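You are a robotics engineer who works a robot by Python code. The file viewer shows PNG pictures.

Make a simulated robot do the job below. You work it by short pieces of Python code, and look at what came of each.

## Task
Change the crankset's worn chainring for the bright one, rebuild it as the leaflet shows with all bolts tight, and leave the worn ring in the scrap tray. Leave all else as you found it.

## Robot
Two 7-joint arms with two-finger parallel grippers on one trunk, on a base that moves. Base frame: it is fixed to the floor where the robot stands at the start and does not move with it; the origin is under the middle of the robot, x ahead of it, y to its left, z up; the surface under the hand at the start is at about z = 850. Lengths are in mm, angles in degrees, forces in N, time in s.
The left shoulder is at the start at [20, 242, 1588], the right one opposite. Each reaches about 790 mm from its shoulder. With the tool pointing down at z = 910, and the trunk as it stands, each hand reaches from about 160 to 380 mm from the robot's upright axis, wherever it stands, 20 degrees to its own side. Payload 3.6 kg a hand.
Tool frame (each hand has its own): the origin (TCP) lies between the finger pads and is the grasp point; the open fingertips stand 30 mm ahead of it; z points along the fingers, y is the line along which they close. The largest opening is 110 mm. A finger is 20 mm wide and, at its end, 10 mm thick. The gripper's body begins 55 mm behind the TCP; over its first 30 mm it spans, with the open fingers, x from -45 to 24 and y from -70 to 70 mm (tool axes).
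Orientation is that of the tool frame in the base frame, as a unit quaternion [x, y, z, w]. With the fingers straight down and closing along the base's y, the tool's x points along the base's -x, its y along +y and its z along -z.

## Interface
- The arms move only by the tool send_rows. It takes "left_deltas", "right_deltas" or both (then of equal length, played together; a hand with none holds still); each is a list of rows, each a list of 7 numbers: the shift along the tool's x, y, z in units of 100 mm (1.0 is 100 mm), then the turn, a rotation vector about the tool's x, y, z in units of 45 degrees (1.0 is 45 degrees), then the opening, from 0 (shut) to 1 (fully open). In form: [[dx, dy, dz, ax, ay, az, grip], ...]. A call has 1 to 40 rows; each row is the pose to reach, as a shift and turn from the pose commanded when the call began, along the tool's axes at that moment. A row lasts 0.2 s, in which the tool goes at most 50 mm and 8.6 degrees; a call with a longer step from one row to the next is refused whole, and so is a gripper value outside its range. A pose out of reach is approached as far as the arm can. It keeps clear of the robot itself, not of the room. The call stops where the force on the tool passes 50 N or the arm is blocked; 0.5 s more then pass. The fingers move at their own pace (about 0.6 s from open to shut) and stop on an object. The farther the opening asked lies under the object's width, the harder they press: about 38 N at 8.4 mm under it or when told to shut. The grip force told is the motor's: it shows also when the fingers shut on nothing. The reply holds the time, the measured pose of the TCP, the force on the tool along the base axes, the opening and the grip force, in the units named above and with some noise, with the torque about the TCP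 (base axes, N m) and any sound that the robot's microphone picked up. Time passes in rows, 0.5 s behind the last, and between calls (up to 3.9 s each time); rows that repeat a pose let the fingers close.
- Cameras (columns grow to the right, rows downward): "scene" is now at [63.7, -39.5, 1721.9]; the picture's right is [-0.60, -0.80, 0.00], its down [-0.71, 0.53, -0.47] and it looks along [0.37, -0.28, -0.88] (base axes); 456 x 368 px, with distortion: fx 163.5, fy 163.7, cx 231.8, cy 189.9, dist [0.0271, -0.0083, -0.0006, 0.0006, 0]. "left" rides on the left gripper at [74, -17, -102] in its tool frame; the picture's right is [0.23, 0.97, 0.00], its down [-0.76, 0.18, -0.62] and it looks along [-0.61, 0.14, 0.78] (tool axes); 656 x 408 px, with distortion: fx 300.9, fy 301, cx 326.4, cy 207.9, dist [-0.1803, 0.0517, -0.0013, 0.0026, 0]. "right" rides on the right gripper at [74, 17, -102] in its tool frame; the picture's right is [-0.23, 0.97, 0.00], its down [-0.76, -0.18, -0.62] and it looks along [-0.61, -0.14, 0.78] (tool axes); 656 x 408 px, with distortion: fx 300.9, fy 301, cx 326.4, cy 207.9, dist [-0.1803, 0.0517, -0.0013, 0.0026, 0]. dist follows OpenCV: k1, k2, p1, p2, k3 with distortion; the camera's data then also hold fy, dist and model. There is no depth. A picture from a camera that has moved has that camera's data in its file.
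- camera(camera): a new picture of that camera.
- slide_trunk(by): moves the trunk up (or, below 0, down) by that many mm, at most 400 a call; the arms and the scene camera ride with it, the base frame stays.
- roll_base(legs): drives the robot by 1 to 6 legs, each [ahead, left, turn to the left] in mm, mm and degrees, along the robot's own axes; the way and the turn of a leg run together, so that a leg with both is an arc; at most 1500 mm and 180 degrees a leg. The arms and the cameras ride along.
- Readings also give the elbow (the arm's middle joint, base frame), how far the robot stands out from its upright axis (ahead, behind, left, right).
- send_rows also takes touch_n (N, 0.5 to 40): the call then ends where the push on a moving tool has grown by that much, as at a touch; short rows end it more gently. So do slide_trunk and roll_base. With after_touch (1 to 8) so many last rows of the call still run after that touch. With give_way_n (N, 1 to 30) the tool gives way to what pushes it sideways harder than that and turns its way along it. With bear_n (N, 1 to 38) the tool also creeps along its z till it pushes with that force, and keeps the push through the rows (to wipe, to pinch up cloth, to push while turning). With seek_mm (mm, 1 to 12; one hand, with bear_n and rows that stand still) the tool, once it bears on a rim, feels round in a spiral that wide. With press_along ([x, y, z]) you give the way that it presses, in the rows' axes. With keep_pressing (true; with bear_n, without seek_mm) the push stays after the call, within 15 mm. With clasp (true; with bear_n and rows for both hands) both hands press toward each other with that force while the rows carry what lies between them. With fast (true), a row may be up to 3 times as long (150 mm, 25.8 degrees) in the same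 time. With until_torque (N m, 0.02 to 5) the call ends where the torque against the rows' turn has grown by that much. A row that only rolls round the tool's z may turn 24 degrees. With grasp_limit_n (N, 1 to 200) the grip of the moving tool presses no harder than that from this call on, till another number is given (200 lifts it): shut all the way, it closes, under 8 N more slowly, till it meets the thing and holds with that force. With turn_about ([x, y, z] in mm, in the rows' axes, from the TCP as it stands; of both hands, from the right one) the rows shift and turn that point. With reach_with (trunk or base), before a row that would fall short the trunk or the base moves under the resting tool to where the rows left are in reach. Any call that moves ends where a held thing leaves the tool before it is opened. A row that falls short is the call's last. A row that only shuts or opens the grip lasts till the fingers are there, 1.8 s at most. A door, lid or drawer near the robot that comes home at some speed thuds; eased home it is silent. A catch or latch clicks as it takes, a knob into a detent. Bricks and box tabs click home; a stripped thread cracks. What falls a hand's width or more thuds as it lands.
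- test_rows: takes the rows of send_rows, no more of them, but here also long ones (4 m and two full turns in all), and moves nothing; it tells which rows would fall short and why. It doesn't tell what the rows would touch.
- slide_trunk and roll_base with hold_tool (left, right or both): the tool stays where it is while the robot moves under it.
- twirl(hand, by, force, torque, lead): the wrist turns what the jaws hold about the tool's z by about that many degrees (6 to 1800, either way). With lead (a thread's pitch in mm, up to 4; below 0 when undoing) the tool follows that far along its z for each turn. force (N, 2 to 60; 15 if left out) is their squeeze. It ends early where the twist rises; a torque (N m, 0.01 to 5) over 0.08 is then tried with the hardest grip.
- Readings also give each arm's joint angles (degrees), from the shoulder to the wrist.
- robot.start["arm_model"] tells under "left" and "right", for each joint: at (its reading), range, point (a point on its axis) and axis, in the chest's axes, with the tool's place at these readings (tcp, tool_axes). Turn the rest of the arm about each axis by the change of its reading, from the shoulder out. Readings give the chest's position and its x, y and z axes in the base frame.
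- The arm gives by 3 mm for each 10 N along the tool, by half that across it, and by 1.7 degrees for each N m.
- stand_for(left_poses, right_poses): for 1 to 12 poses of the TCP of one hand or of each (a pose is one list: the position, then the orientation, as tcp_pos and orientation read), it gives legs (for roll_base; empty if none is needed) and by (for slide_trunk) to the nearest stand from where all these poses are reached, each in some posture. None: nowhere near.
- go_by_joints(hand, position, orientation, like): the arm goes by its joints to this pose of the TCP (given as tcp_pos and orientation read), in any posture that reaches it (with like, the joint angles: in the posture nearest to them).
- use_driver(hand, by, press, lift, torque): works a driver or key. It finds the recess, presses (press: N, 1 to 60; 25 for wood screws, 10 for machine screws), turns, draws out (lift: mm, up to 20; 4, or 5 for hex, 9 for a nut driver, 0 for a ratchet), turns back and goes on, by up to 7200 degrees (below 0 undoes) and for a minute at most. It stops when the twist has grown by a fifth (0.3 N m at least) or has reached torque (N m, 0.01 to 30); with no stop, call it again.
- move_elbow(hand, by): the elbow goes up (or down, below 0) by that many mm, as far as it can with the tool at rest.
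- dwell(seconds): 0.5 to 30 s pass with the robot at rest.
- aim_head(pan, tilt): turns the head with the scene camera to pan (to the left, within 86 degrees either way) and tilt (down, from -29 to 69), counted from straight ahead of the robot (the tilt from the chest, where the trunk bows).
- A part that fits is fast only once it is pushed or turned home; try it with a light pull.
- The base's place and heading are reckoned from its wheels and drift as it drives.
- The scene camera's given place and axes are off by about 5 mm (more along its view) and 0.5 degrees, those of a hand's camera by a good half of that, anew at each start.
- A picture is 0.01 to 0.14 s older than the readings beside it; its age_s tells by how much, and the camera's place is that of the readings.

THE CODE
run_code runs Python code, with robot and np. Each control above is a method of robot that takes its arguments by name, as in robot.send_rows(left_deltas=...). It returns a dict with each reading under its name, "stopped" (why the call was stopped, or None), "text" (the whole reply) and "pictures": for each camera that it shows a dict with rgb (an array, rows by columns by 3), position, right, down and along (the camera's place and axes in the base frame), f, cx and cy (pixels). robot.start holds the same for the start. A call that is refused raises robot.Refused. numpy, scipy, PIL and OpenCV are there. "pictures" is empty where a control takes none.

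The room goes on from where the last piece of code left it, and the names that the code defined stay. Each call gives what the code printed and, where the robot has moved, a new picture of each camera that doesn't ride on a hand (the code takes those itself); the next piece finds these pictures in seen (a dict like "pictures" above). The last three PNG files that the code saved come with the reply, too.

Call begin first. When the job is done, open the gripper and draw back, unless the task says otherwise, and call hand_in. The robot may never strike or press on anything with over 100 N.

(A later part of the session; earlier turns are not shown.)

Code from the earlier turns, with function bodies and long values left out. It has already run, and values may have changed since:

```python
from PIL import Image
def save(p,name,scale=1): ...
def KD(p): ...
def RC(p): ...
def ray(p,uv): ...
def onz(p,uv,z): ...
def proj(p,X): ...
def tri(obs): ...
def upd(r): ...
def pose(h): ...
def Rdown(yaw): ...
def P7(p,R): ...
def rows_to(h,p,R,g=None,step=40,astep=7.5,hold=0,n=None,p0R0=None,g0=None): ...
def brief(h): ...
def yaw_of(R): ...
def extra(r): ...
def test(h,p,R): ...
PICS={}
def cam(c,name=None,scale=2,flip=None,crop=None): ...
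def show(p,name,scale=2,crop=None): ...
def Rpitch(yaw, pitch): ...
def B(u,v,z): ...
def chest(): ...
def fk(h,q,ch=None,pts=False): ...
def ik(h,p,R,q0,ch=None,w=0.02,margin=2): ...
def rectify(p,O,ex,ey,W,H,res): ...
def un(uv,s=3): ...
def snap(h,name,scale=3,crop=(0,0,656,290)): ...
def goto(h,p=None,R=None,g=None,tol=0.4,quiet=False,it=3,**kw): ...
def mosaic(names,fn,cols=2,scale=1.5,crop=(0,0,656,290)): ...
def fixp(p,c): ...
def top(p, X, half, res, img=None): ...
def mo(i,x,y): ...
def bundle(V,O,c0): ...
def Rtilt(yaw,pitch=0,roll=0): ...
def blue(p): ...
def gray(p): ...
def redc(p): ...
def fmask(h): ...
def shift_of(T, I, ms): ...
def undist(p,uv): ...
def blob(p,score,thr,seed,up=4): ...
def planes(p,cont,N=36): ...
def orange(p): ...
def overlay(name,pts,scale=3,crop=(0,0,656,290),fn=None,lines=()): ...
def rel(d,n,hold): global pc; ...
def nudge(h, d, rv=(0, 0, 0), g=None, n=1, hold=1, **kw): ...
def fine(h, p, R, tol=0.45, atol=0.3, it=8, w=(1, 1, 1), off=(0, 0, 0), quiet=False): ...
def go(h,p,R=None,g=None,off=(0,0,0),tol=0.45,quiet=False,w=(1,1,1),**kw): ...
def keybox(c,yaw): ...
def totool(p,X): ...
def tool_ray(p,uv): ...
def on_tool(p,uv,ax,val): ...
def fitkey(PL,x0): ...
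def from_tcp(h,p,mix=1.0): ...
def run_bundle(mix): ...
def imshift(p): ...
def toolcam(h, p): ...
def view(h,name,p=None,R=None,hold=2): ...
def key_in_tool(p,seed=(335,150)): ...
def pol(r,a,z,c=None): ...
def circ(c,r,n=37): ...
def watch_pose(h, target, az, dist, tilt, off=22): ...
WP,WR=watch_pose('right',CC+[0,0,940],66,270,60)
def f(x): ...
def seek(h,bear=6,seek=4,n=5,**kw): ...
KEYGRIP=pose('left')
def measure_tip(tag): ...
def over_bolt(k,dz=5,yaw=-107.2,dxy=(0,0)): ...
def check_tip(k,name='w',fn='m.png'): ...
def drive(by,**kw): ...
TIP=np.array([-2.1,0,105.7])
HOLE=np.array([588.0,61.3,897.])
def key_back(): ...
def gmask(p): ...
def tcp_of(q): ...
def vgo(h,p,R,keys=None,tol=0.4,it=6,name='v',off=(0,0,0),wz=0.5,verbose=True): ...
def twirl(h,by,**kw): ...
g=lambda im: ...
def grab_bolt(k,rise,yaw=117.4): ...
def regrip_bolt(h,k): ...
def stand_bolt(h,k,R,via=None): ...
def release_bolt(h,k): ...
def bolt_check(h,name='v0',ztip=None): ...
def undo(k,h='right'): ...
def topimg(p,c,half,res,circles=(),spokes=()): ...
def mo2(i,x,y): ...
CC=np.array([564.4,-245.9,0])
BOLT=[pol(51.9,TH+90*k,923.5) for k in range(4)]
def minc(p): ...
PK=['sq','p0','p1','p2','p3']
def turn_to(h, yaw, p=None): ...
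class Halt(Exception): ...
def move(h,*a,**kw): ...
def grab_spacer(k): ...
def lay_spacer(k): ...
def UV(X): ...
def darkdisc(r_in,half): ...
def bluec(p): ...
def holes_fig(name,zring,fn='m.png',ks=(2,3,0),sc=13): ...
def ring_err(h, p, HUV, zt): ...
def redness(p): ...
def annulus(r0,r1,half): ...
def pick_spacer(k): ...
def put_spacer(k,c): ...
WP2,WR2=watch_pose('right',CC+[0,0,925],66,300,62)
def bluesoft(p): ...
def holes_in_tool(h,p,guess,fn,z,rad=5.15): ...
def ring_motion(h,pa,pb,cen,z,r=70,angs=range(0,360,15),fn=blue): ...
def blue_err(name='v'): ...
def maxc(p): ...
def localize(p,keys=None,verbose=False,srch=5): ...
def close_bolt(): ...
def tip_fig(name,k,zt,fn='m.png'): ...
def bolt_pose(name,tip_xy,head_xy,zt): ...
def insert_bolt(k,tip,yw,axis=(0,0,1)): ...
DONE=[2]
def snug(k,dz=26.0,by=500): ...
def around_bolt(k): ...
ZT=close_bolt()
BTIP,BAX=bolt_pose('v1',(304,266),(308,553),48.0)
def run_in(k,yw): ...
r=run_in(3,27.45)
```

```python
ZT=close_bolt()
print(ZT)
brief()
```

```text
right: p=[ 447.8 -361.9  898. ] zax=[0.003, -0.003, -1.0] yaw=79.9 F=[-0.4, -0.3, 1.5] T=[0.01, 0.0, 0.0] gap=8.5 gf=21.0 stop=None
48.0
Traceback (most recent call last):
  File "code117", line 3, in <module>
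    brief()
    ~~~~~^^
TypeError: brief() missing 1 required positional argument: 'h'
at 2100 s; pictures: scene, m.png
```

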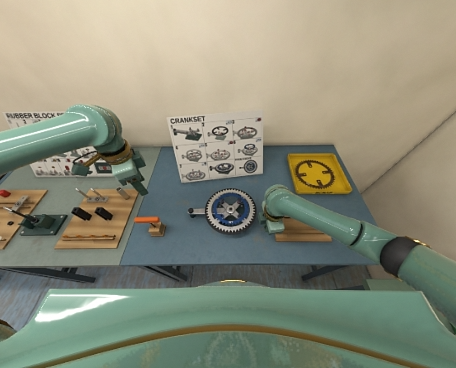

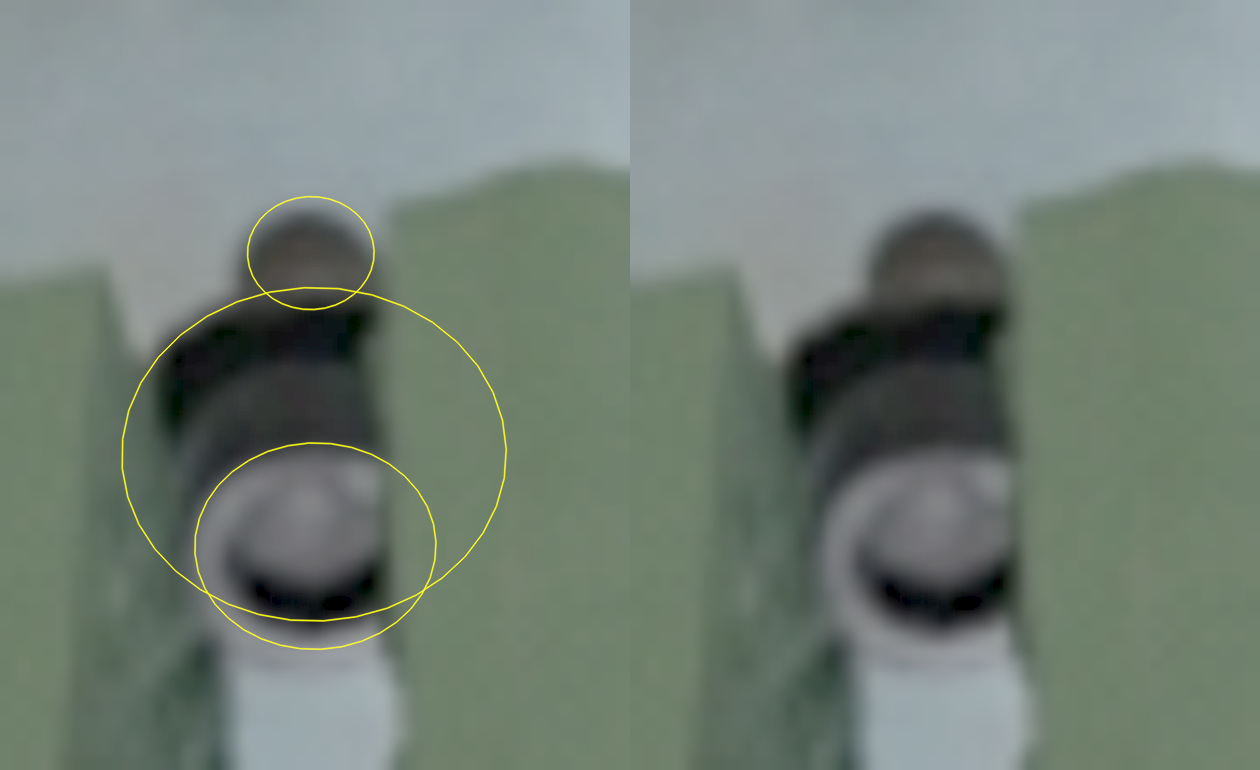

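```python
BTIP,BAX=bolt_pose('v1',(305,269),(305,556),48)
print(BTIP,BAX)
import inspect
```

```text
[-0.64 -0.36 48.  ] [-0.27 -0.42 25.8 ]
[-0.64 -0.36 48.  ] [-0.02  0.    1.  ]
at 2100 s; pictures: none, as the robot has not moved
```

```python
e=insert_bolt(1,BTIP,27.45)
```

```text
vgo 8 its e=[-0.28  0.1   0.64] rv=[-0.12  0.06  0.01] corr=[ 0.7  -1.33  0.  ]
right: p=[ 538.6 -199.8  952.1] zax=[0.004, 0.001, -1.0] yaw=27.4 F=[1.2, -0.2, -2.9] T=[0.02, -0.09, 0.01] gap=8.7 gf=22.9 stop=stopped in row 19 (right hand): the force on the tool changed by as much as was asked; the commanded pose now lies on the row's line, as far along as the tool got
tip [  0.64  -0.75 -11.34]
at 2114 s; pictures: scene, m.png
```

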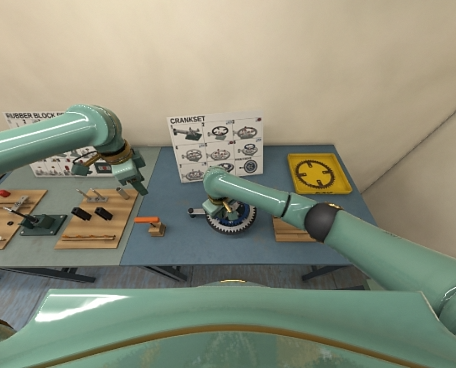

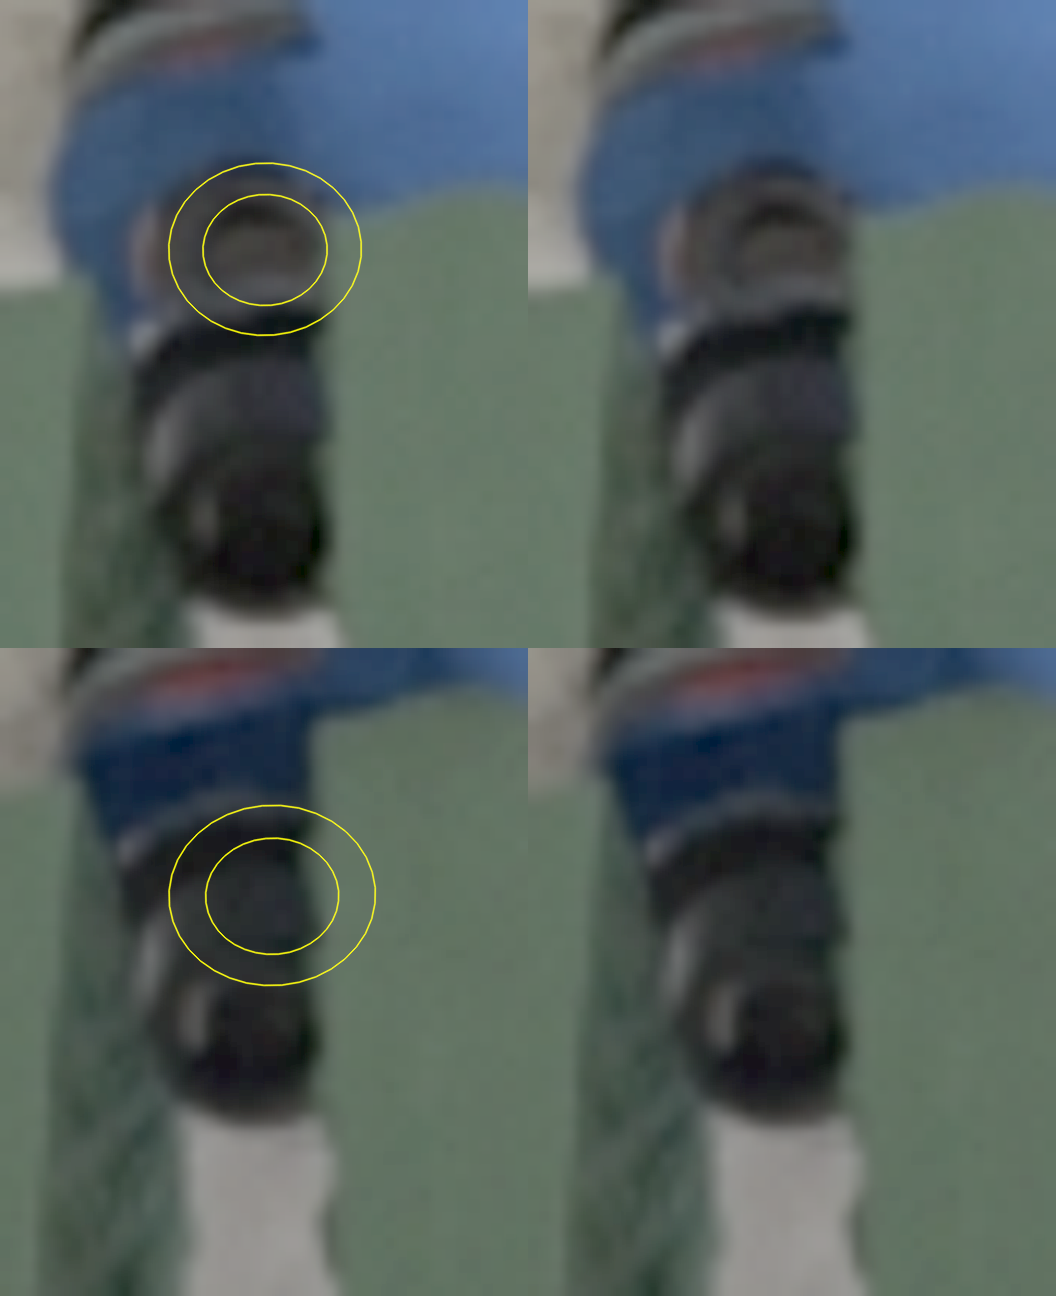

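```python
r=run_in(1,27.45)
print(r['text'][:900])
```

```text
vgo 3 its e=[0.17 0.43 0.22] rv=[-0.1   0.06  0.1 ] corr=[-0.56  0.14  0.43]
right: p=[ 539.1 -200.4  952.9] zax=[0.004, 0.001, -1.0] yaw=27.3 F=[2.2, -0.8, 1.0] T=[-0.02, -0.03, -0.01] gap=8.3 gf=21.1 stop=None
62 s right: p=[ 539.3 -199.3  949. ] zax=[0.002, -0.007, -1.0] yaw=-73.3 F=[-0.5, -0.1, 0.2] T=[-0.01, -0.01, -0.03] gap=15.6 gf=0.0 stop=None fingers rolled: 1180.0 | strokes: 8
vgo 4 its e=[-0.25  0.44  0.14] rv=[0.   0.23 0.07] corr=None
right: p=[ 540.4 -201.2  950.7] zax=[0.007, -0.0, -1.0] yaw=-72.9 F=[1.6, -1.1, 2.3] T=[-0.04, -0.07, 0.02] gap=8.4 gf=23.2 stop=None
37 s right: p=[ 539.3 -199.5  949.1] zax=[-0.006, 0.001, -1.0] yaw=66.4 F=[-0.5, 0.9, 1.0] T=[-0.02, 0.01, -0.04] gap=16.3 gf=0.1 stop=it turns too hard, or the strokes slip, at about 0.14 N m fingers rolled: 193.0 | strokes: 5 | stopped: it turns too hard, or the strokes slip, at about 0.14 N m
clock: 2223.1
left_tcp_pos: [637.1, 25.4, 1110.4]
left_orientation: [0.644, 0.765, -0.002, -0.001]
left_wrist_force: [0.1, 0.0, 0.1]
left_mean force: [-0.06, 0.05, 0.04]
left_torque: [0.03, -0.03, -0.03]
left_finger_gap: 49.8
left_grasp_force: 0.1
left_joint angles: [76.7, 59.7, -83.4, 110.6, 113.7, -104.7, 21.5]
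left_elbow: [507.7, 280.9, 1322.1]
right_tcp_pos: [539.3, -199.5, 949.1]
right_orientation: [-0.548, 0.837, 0.002, -0.002]
right_wrist_force: [-0.5, 0.9, 1.0]
right_mean force: [-0.5, -0.11, 0.51]
right_torque: [-0.02, 0.01, -0.04]
right_finger_gap: 16.3
right_grasp_force: 0.1
right_joint angles: [48.7, -0.4, -74.5, 74.1, 80.4, -110.0, 19.4]
right_elbow: [343.8, -406.9, 1157.2]
trunk travel left (down, up): [-482.0, 281.0]
robot x, y, heading: [153.4, -123.3, -17.7]
stands out: [474.0, 320.0, 565.0, 300.0]
chest position: [168.2, -127.5, 1367.9]
chest axes: [[0.9504, -0.3092, -0
at 2223 s; pictures: scene, a.png
```

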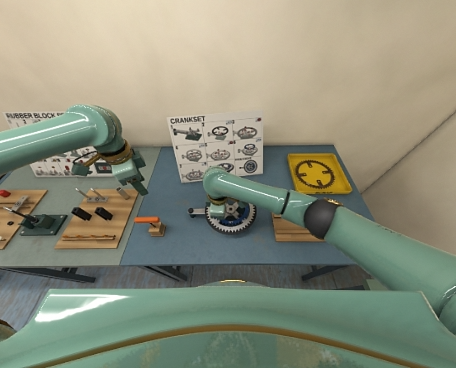

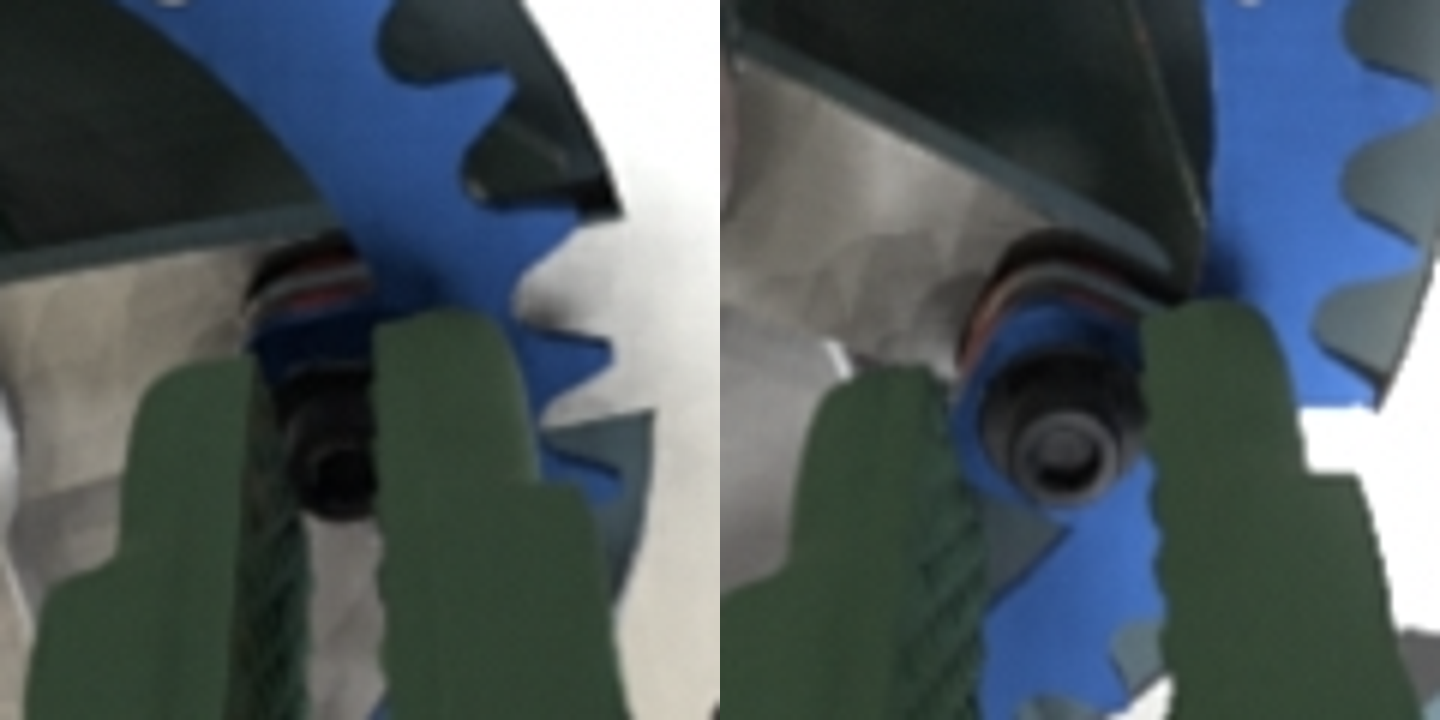

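```python
DONE.append(1)
nudge('right',[0,0,70],n=6,hold=0)
print(WP,yaw_of(WR),WR.apply([0,0,1]))
print(WP2,yaw_of(WR2),WR2.apply([0,0,1]))
print(KEYGRIP, TIP, HOLE)
```

```text
[ 523.46 -349.44 1040.18] 72.00000000000001 [ 0.19  0.59 -0.79]
[ 510.61 -376.87 1035.27] 72.0 [ 0.2   0.61 -0.77]
(array([586.5,  61.7, 965.7]), Rotation.from_matrix(array([[ 0.29,  0.96,  0.  ],
                            [ 0.96, -0.29, -0.  ],
                            [-0.  ,  0.  , -1.  ]]))) [ -2.1   0.  105.7] [588.   61.3 897. ]
at 2225 s; pictures: scene
```

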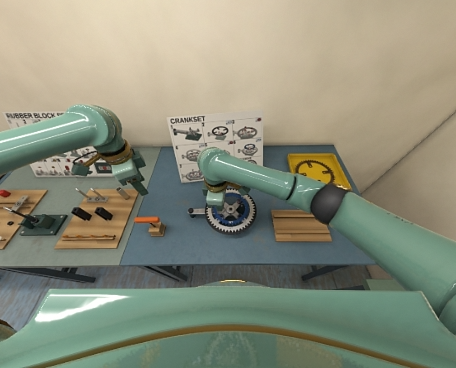

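```python
move('right',[WP[0],WP[1],1060],quiet=True)
move('right',WP,WR,quiet=True); print(brief('right'))
view('right','a')
KP=np.array([587.0,61.3,965.8])
move('left',KP+[0,0,130],Rtilt(-107.2),g=0.45,quiet=True)
go('left',KP+[0,0,60],Rtilt(-107.2),tol=1.0); print(brief('left'))
view('left','k')
mosaic(['a','k'],'a.png',cols=2,scale=1.4)
```

```text
right: p=[ 523.1 -353.2 1040.5] zax=[0.19, 0.584, -0.789] yaw=72.4 F=[0.2, 0.0, -0.3] T=[0.01, -0.02, 0.04] gap=16.3 gf=0.0 stop=None
fine 8 its e=[1.2 0.2 0.5] rv=[-0.27  0.37  0.37]
left: p=[ 585.8   61.1 1025.3] zax=[0.006, 0.005, -1.0] yaw=-107.6 F=[0.6, -0.6, 0.2] T=[0.0, 0.02, 0.0] gap=49.8 gf=0.0 stop=None
at 2234 s; pictures: scene, a.png
```

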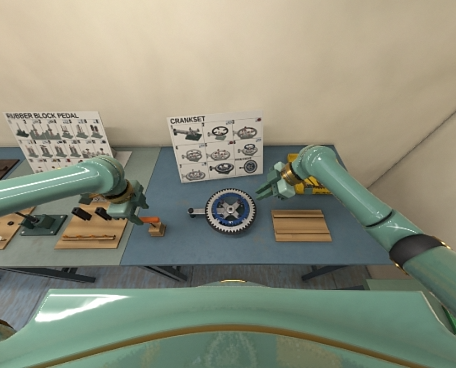

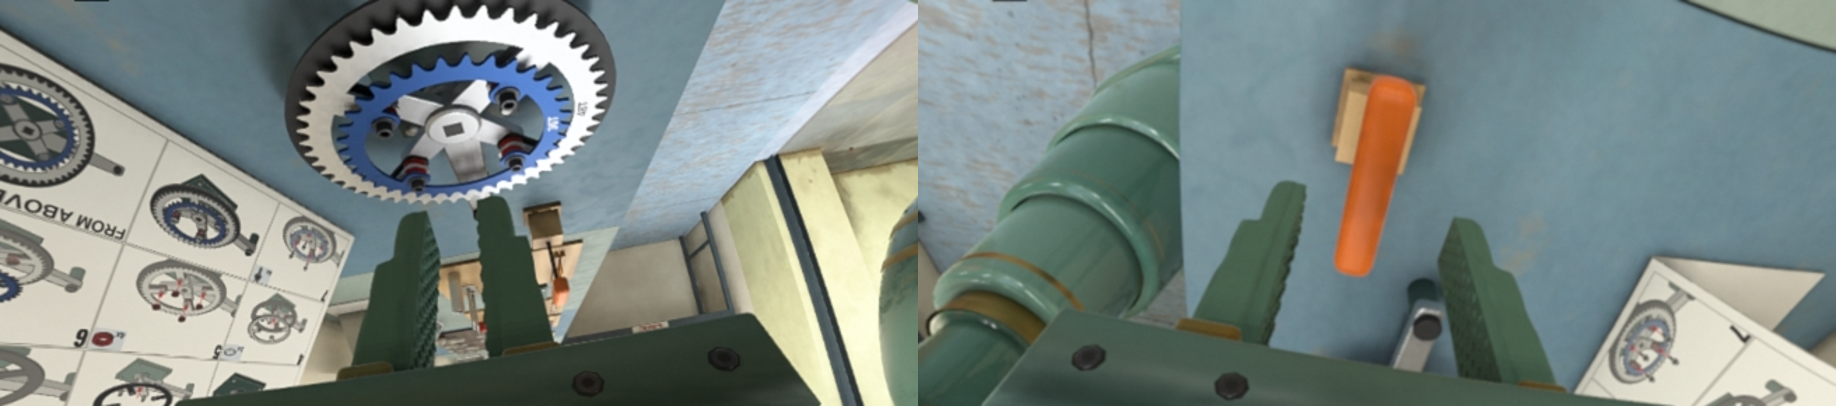

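```python
print(key_in_tool(PICS['k'],seed=(333,120)))
r=move('left',KP+[0,0,8],Rtilt(-107.2),step=8,touch_n=4,quiet=True); print(brief('left'))
go('left',KP,Rtilt(-107.2),tol=0.8); print(brief('left'))
p=view('left','k')
print(key_in_tool(p))
show('k')
```

```text
(array([10.22, -6.96, -0.52]), np.float64(1.458796649452405))
left: p=[585.2  62.2 976. ] zax=[-0.006, 0.001, -1.0] yaw=-107.0 F=[0.1, -0.3, 0.2] T=[0.01, 0.0, 0.01] gap=49.8 gf=0.0 stop=None
fine 8 its e=[-0.9  0.6 -0.1] rv=[ 0.16 -0.02 -0.05]
left: p=[587.9  60.7 965.9] zax=[-0.0, -0.003, -1.0] yaw=-107.2 F=[0.5, 0.4, -0.2] T=[0.02, 0.02, -0.01] gap=49.8 gf=0.0 stop=None
(array([ 1.4 , -3.14, -0.39]), np.float64(0.12583585007965445))
Traceback (most recent call last):
  File "code123", line 6, in <module>
    show('k')
    ~~~~^^^^^
TypeError: show() missing 1 required positional argument: 'name'
at 2242 s; pictures: scene
```

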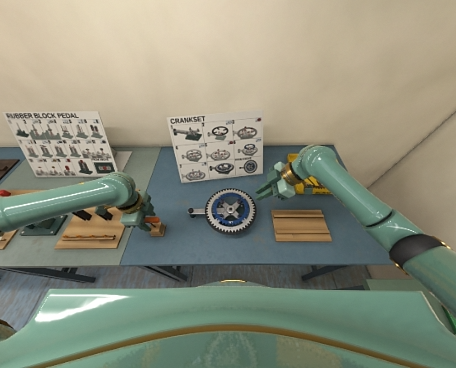

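```python
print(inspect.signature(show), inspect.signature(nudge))
pp,RR=pose('left')
nudge('left',RR.apply([0,-1.5,0]),n=2,hold=2)
p=view('left','k'); print(key_in_tool(p)); print(brief('left'))
mosaic(['k'],'a.png',cols=1,scale=2)
```

```text
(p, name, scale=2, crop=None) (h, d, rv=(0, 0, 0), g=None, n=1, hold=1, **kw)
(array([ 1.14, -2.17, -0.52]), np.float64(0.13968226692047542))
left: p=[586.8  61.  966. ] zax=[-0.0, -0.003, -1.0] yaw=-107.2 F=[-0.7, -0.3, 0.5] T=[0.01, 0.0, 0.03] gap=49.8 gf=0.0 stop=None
at 2243 s; pictures: scene, a.png
```

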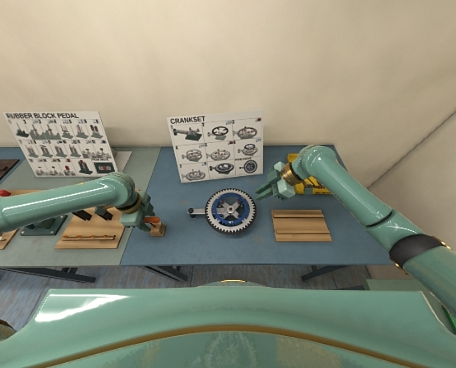

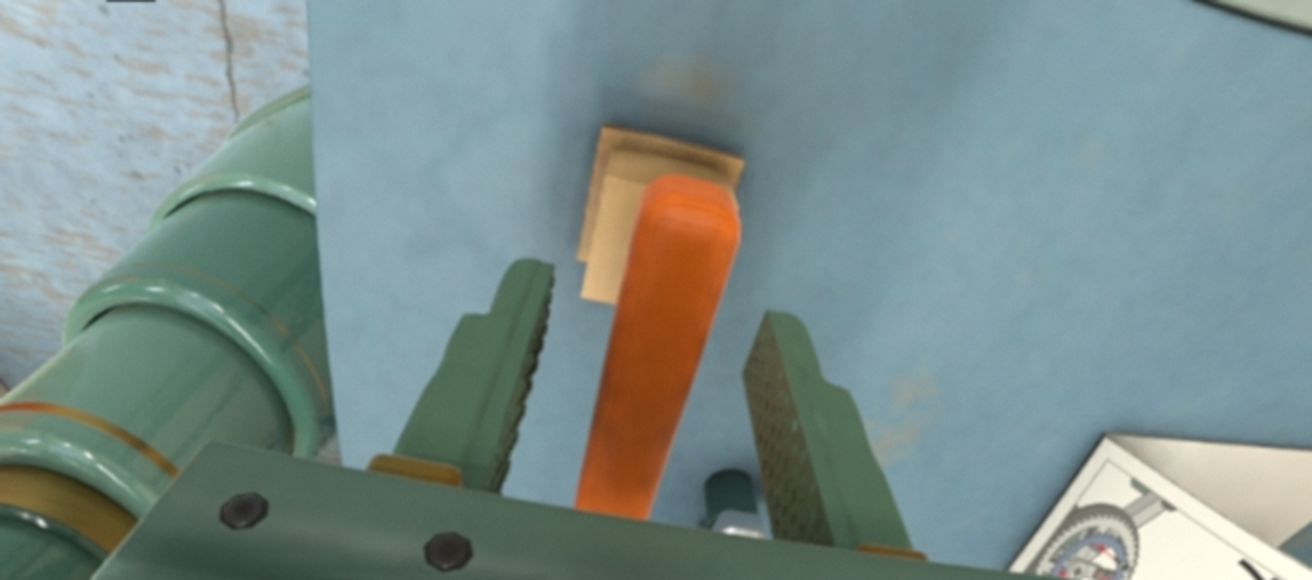

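```python
pp,RR=pose('left')
nudge('left',RR.apply([-0.5,-0.7,0]),n=2,hold=1)
nudge('left',[0,0,0],g=0.25,hold=3)
nudge('left',[0,0,0],g=0,hold=6,grasp_limit_n=200); print(brief('left'))
p=view('left','k'); print(key_in_tool(p))
r=nudge('left',[0,0,45],n=9,hold=0,touch_n=12); print(brief('left'))
if not r['stopped']:
    nudge('left',[0,0,70],n=5,hold=1); print(brief('left'))
    p=view('left','k'); print(key_in_tool(p))
```

```text
left: p=[586.4  60.7 966.9] zax=[0.002, -0.003, -1.0] yaw=-107.2 F=[0.7, 0.1, 0.8] T=[0.01, -0.06, 0.03] gap=17.1 gf=37.9 stop=None
(array([ 1.75,  0.95, -2.45]), np.float64(0.08227928039100425))
left: p=[ 584.2   61.  1011.1] zax=[-0.002, -0.001, -1.0] yaw=-107.2 F=[0.4, 0.4, 0.3] T=[0.01, -0.01, 0.0] gap=17.1 gf=37.9 stop=None
left: p=[ 585.6   60.5 1082.1] zax=[-0.002, -0.001, -1.0] yaw=-107.2 F=[0.1, -0.4, 0.1] T=[0.0, -0.01, -0.03] gap=17.1 gf=38.1 stop=None
(array([ 1.63,  1.05, -2.6 ]), np.float64(0.17563458189855127))
at 2251 s; pictures: scene
```

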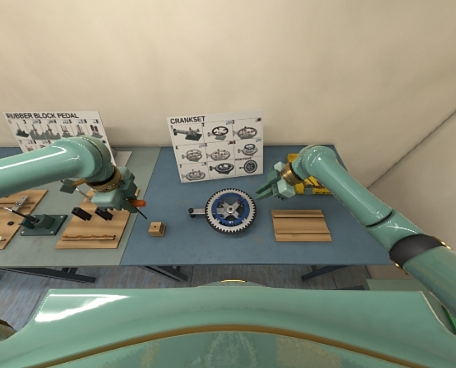

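```python
measure_tip('mt')
print(brief('left'))
```

```text
left: p=[ 564.9 -245.5 1041.6] zax=[0.0, 0.004, -1.0] yaw=169.9 F=[0.5, -1.0, -0.3] T=[-0.03, 0.03, 0.0] gap=17.1 gf=37.7 stop=None
at 2269 s; pictures: scene, m.png
```

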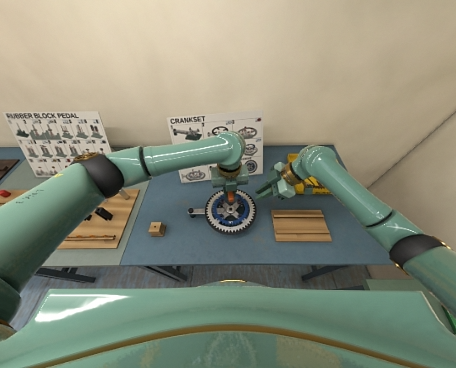

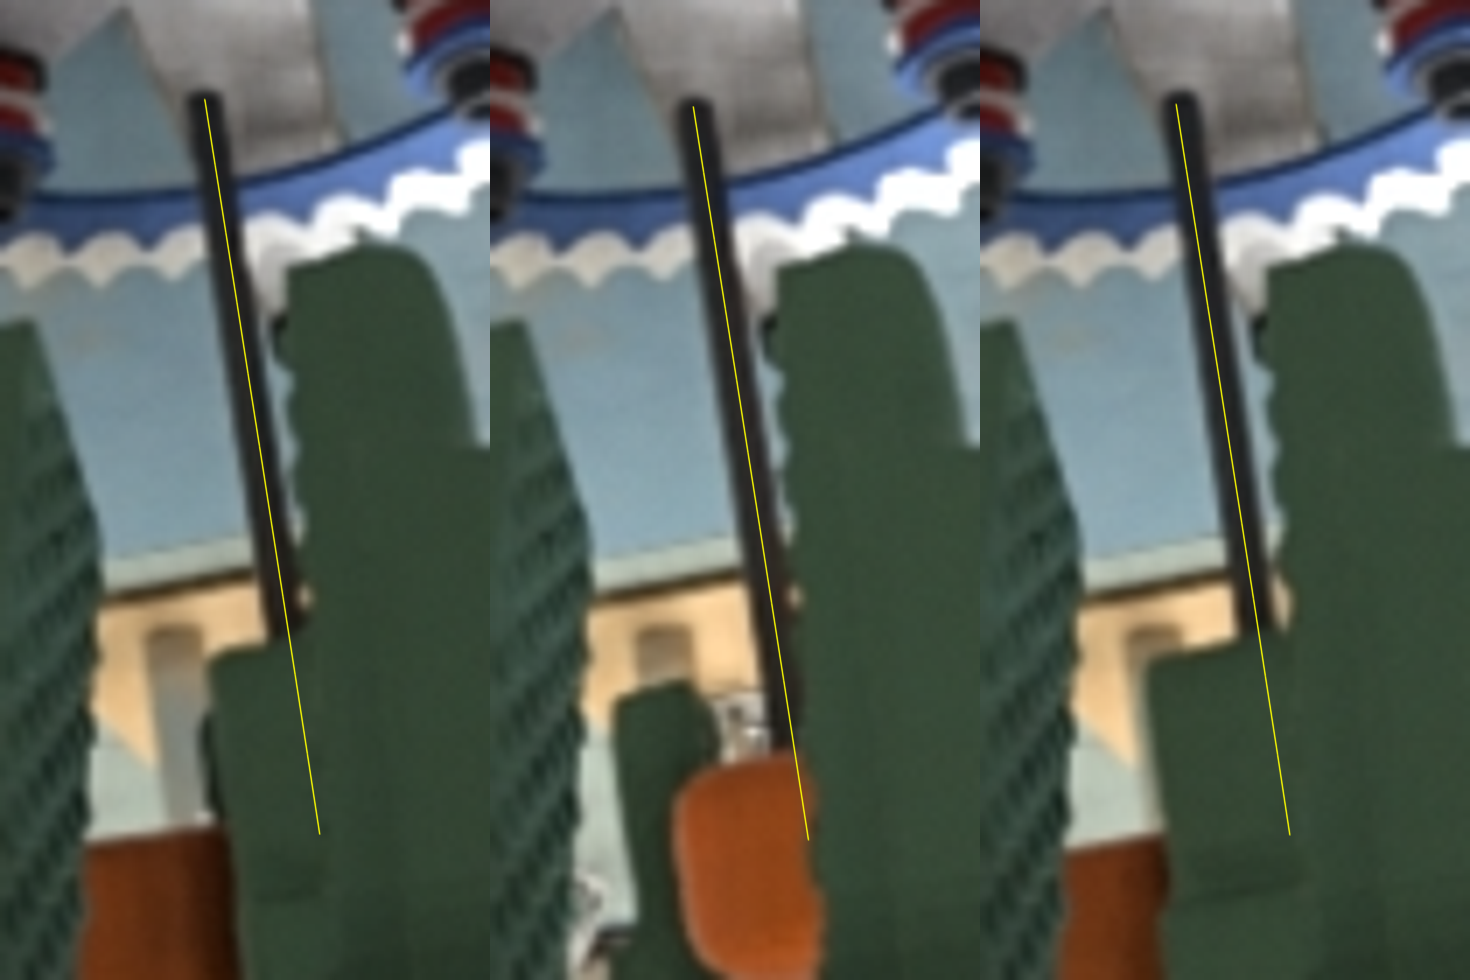

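```python
TIP=np.array([0,0,106.0])
move('left',CC+[0,0,1060],Rtilt(-150),quiet=True)
over_bolt(0,dz=5.5)
print(brief('left'))
check_tip(0)
print(list(PICS.keys()))
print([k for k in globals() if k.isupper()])
```

```text
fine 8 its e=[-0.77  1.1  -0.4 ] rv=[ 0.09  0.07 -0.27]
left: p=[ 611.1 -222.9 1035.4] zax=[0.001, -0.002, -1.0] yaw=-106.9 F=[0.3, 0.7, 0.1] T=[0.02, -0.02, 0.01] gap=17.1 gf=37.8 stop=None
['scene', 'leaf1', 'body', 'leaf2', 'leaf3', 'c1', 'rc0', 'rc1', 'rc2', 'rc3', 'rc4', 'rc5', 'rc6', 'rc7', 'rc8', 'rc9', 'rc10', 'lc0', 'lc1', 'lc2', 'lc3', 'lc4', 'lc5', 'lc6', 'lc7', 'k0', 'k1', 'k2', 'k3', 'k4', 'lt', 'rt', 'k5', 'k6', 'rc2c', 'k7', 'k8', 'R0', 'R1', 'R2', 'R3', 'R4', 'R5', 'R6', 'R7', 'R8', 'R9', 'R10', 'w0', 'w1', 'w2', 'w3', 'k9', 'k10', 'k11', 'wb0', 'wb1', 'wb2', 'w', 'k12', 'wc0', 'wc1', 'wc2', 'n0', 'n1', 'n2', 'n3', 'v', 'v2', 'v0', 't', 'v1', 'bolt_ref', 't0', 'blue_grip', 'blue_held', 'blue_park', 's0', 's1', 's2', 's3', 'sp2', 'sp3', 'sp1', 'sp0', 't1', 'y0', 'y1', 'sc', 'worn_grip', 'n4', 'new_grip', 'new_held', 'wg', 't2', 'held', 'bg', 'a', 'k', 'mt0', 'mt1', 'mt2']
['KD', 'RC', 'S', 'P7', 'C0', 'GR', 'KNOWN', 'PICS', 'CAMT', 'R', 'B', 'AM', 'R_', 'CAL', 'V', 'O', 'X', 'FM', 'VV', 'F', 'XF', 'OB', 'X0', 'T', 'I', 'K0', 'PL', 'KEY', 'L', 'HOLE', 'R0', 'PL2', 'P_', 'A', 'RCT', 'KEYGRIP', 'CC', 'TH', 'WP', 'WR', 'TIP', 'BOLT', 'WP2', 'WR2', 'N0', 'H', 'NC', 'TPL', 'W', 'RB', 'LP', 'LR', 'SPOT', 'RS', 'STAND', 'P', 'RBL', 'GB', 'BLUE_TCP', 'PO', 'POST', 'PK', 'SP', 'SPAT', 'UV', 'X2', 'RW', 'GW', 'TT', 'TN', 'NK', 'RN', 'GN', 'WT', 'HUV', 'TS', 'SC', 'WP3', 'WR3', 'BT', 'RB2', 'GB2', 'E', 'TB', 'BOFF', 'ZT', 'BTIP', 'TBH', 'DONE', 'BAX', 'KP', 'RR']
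at 2278 s; pictures: scene, m.png
```

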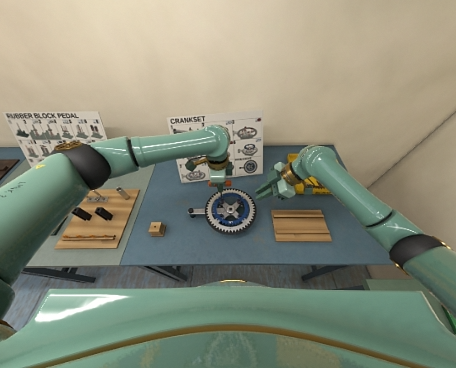

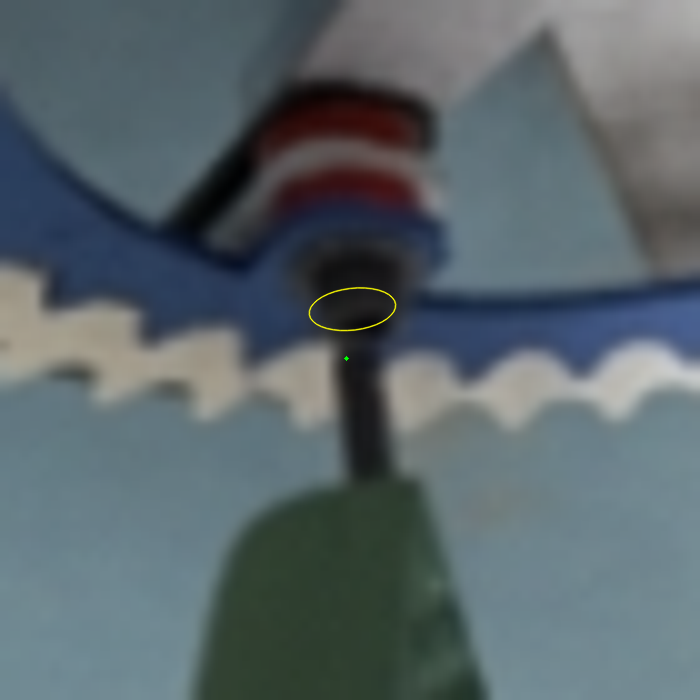

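```python
for i,n in enumerate(['leaf1','leaf2','leaf3']):
    im=Image.fromarray(PICS[n]['rgb']); print(n,im.size)
    if im.size[0]>500: im=im.rotate(180)
    im.resize((im.size[0]*3,im.size[1]*3),Image.LANCZOS).save(f'l{i}.png')
```

```text
leaf1 (656, 408)
leaf2 (656, 408)
leaf3 (656, 408)
at 2278 s; pictures: l0.png, l1.png, l2.png
```

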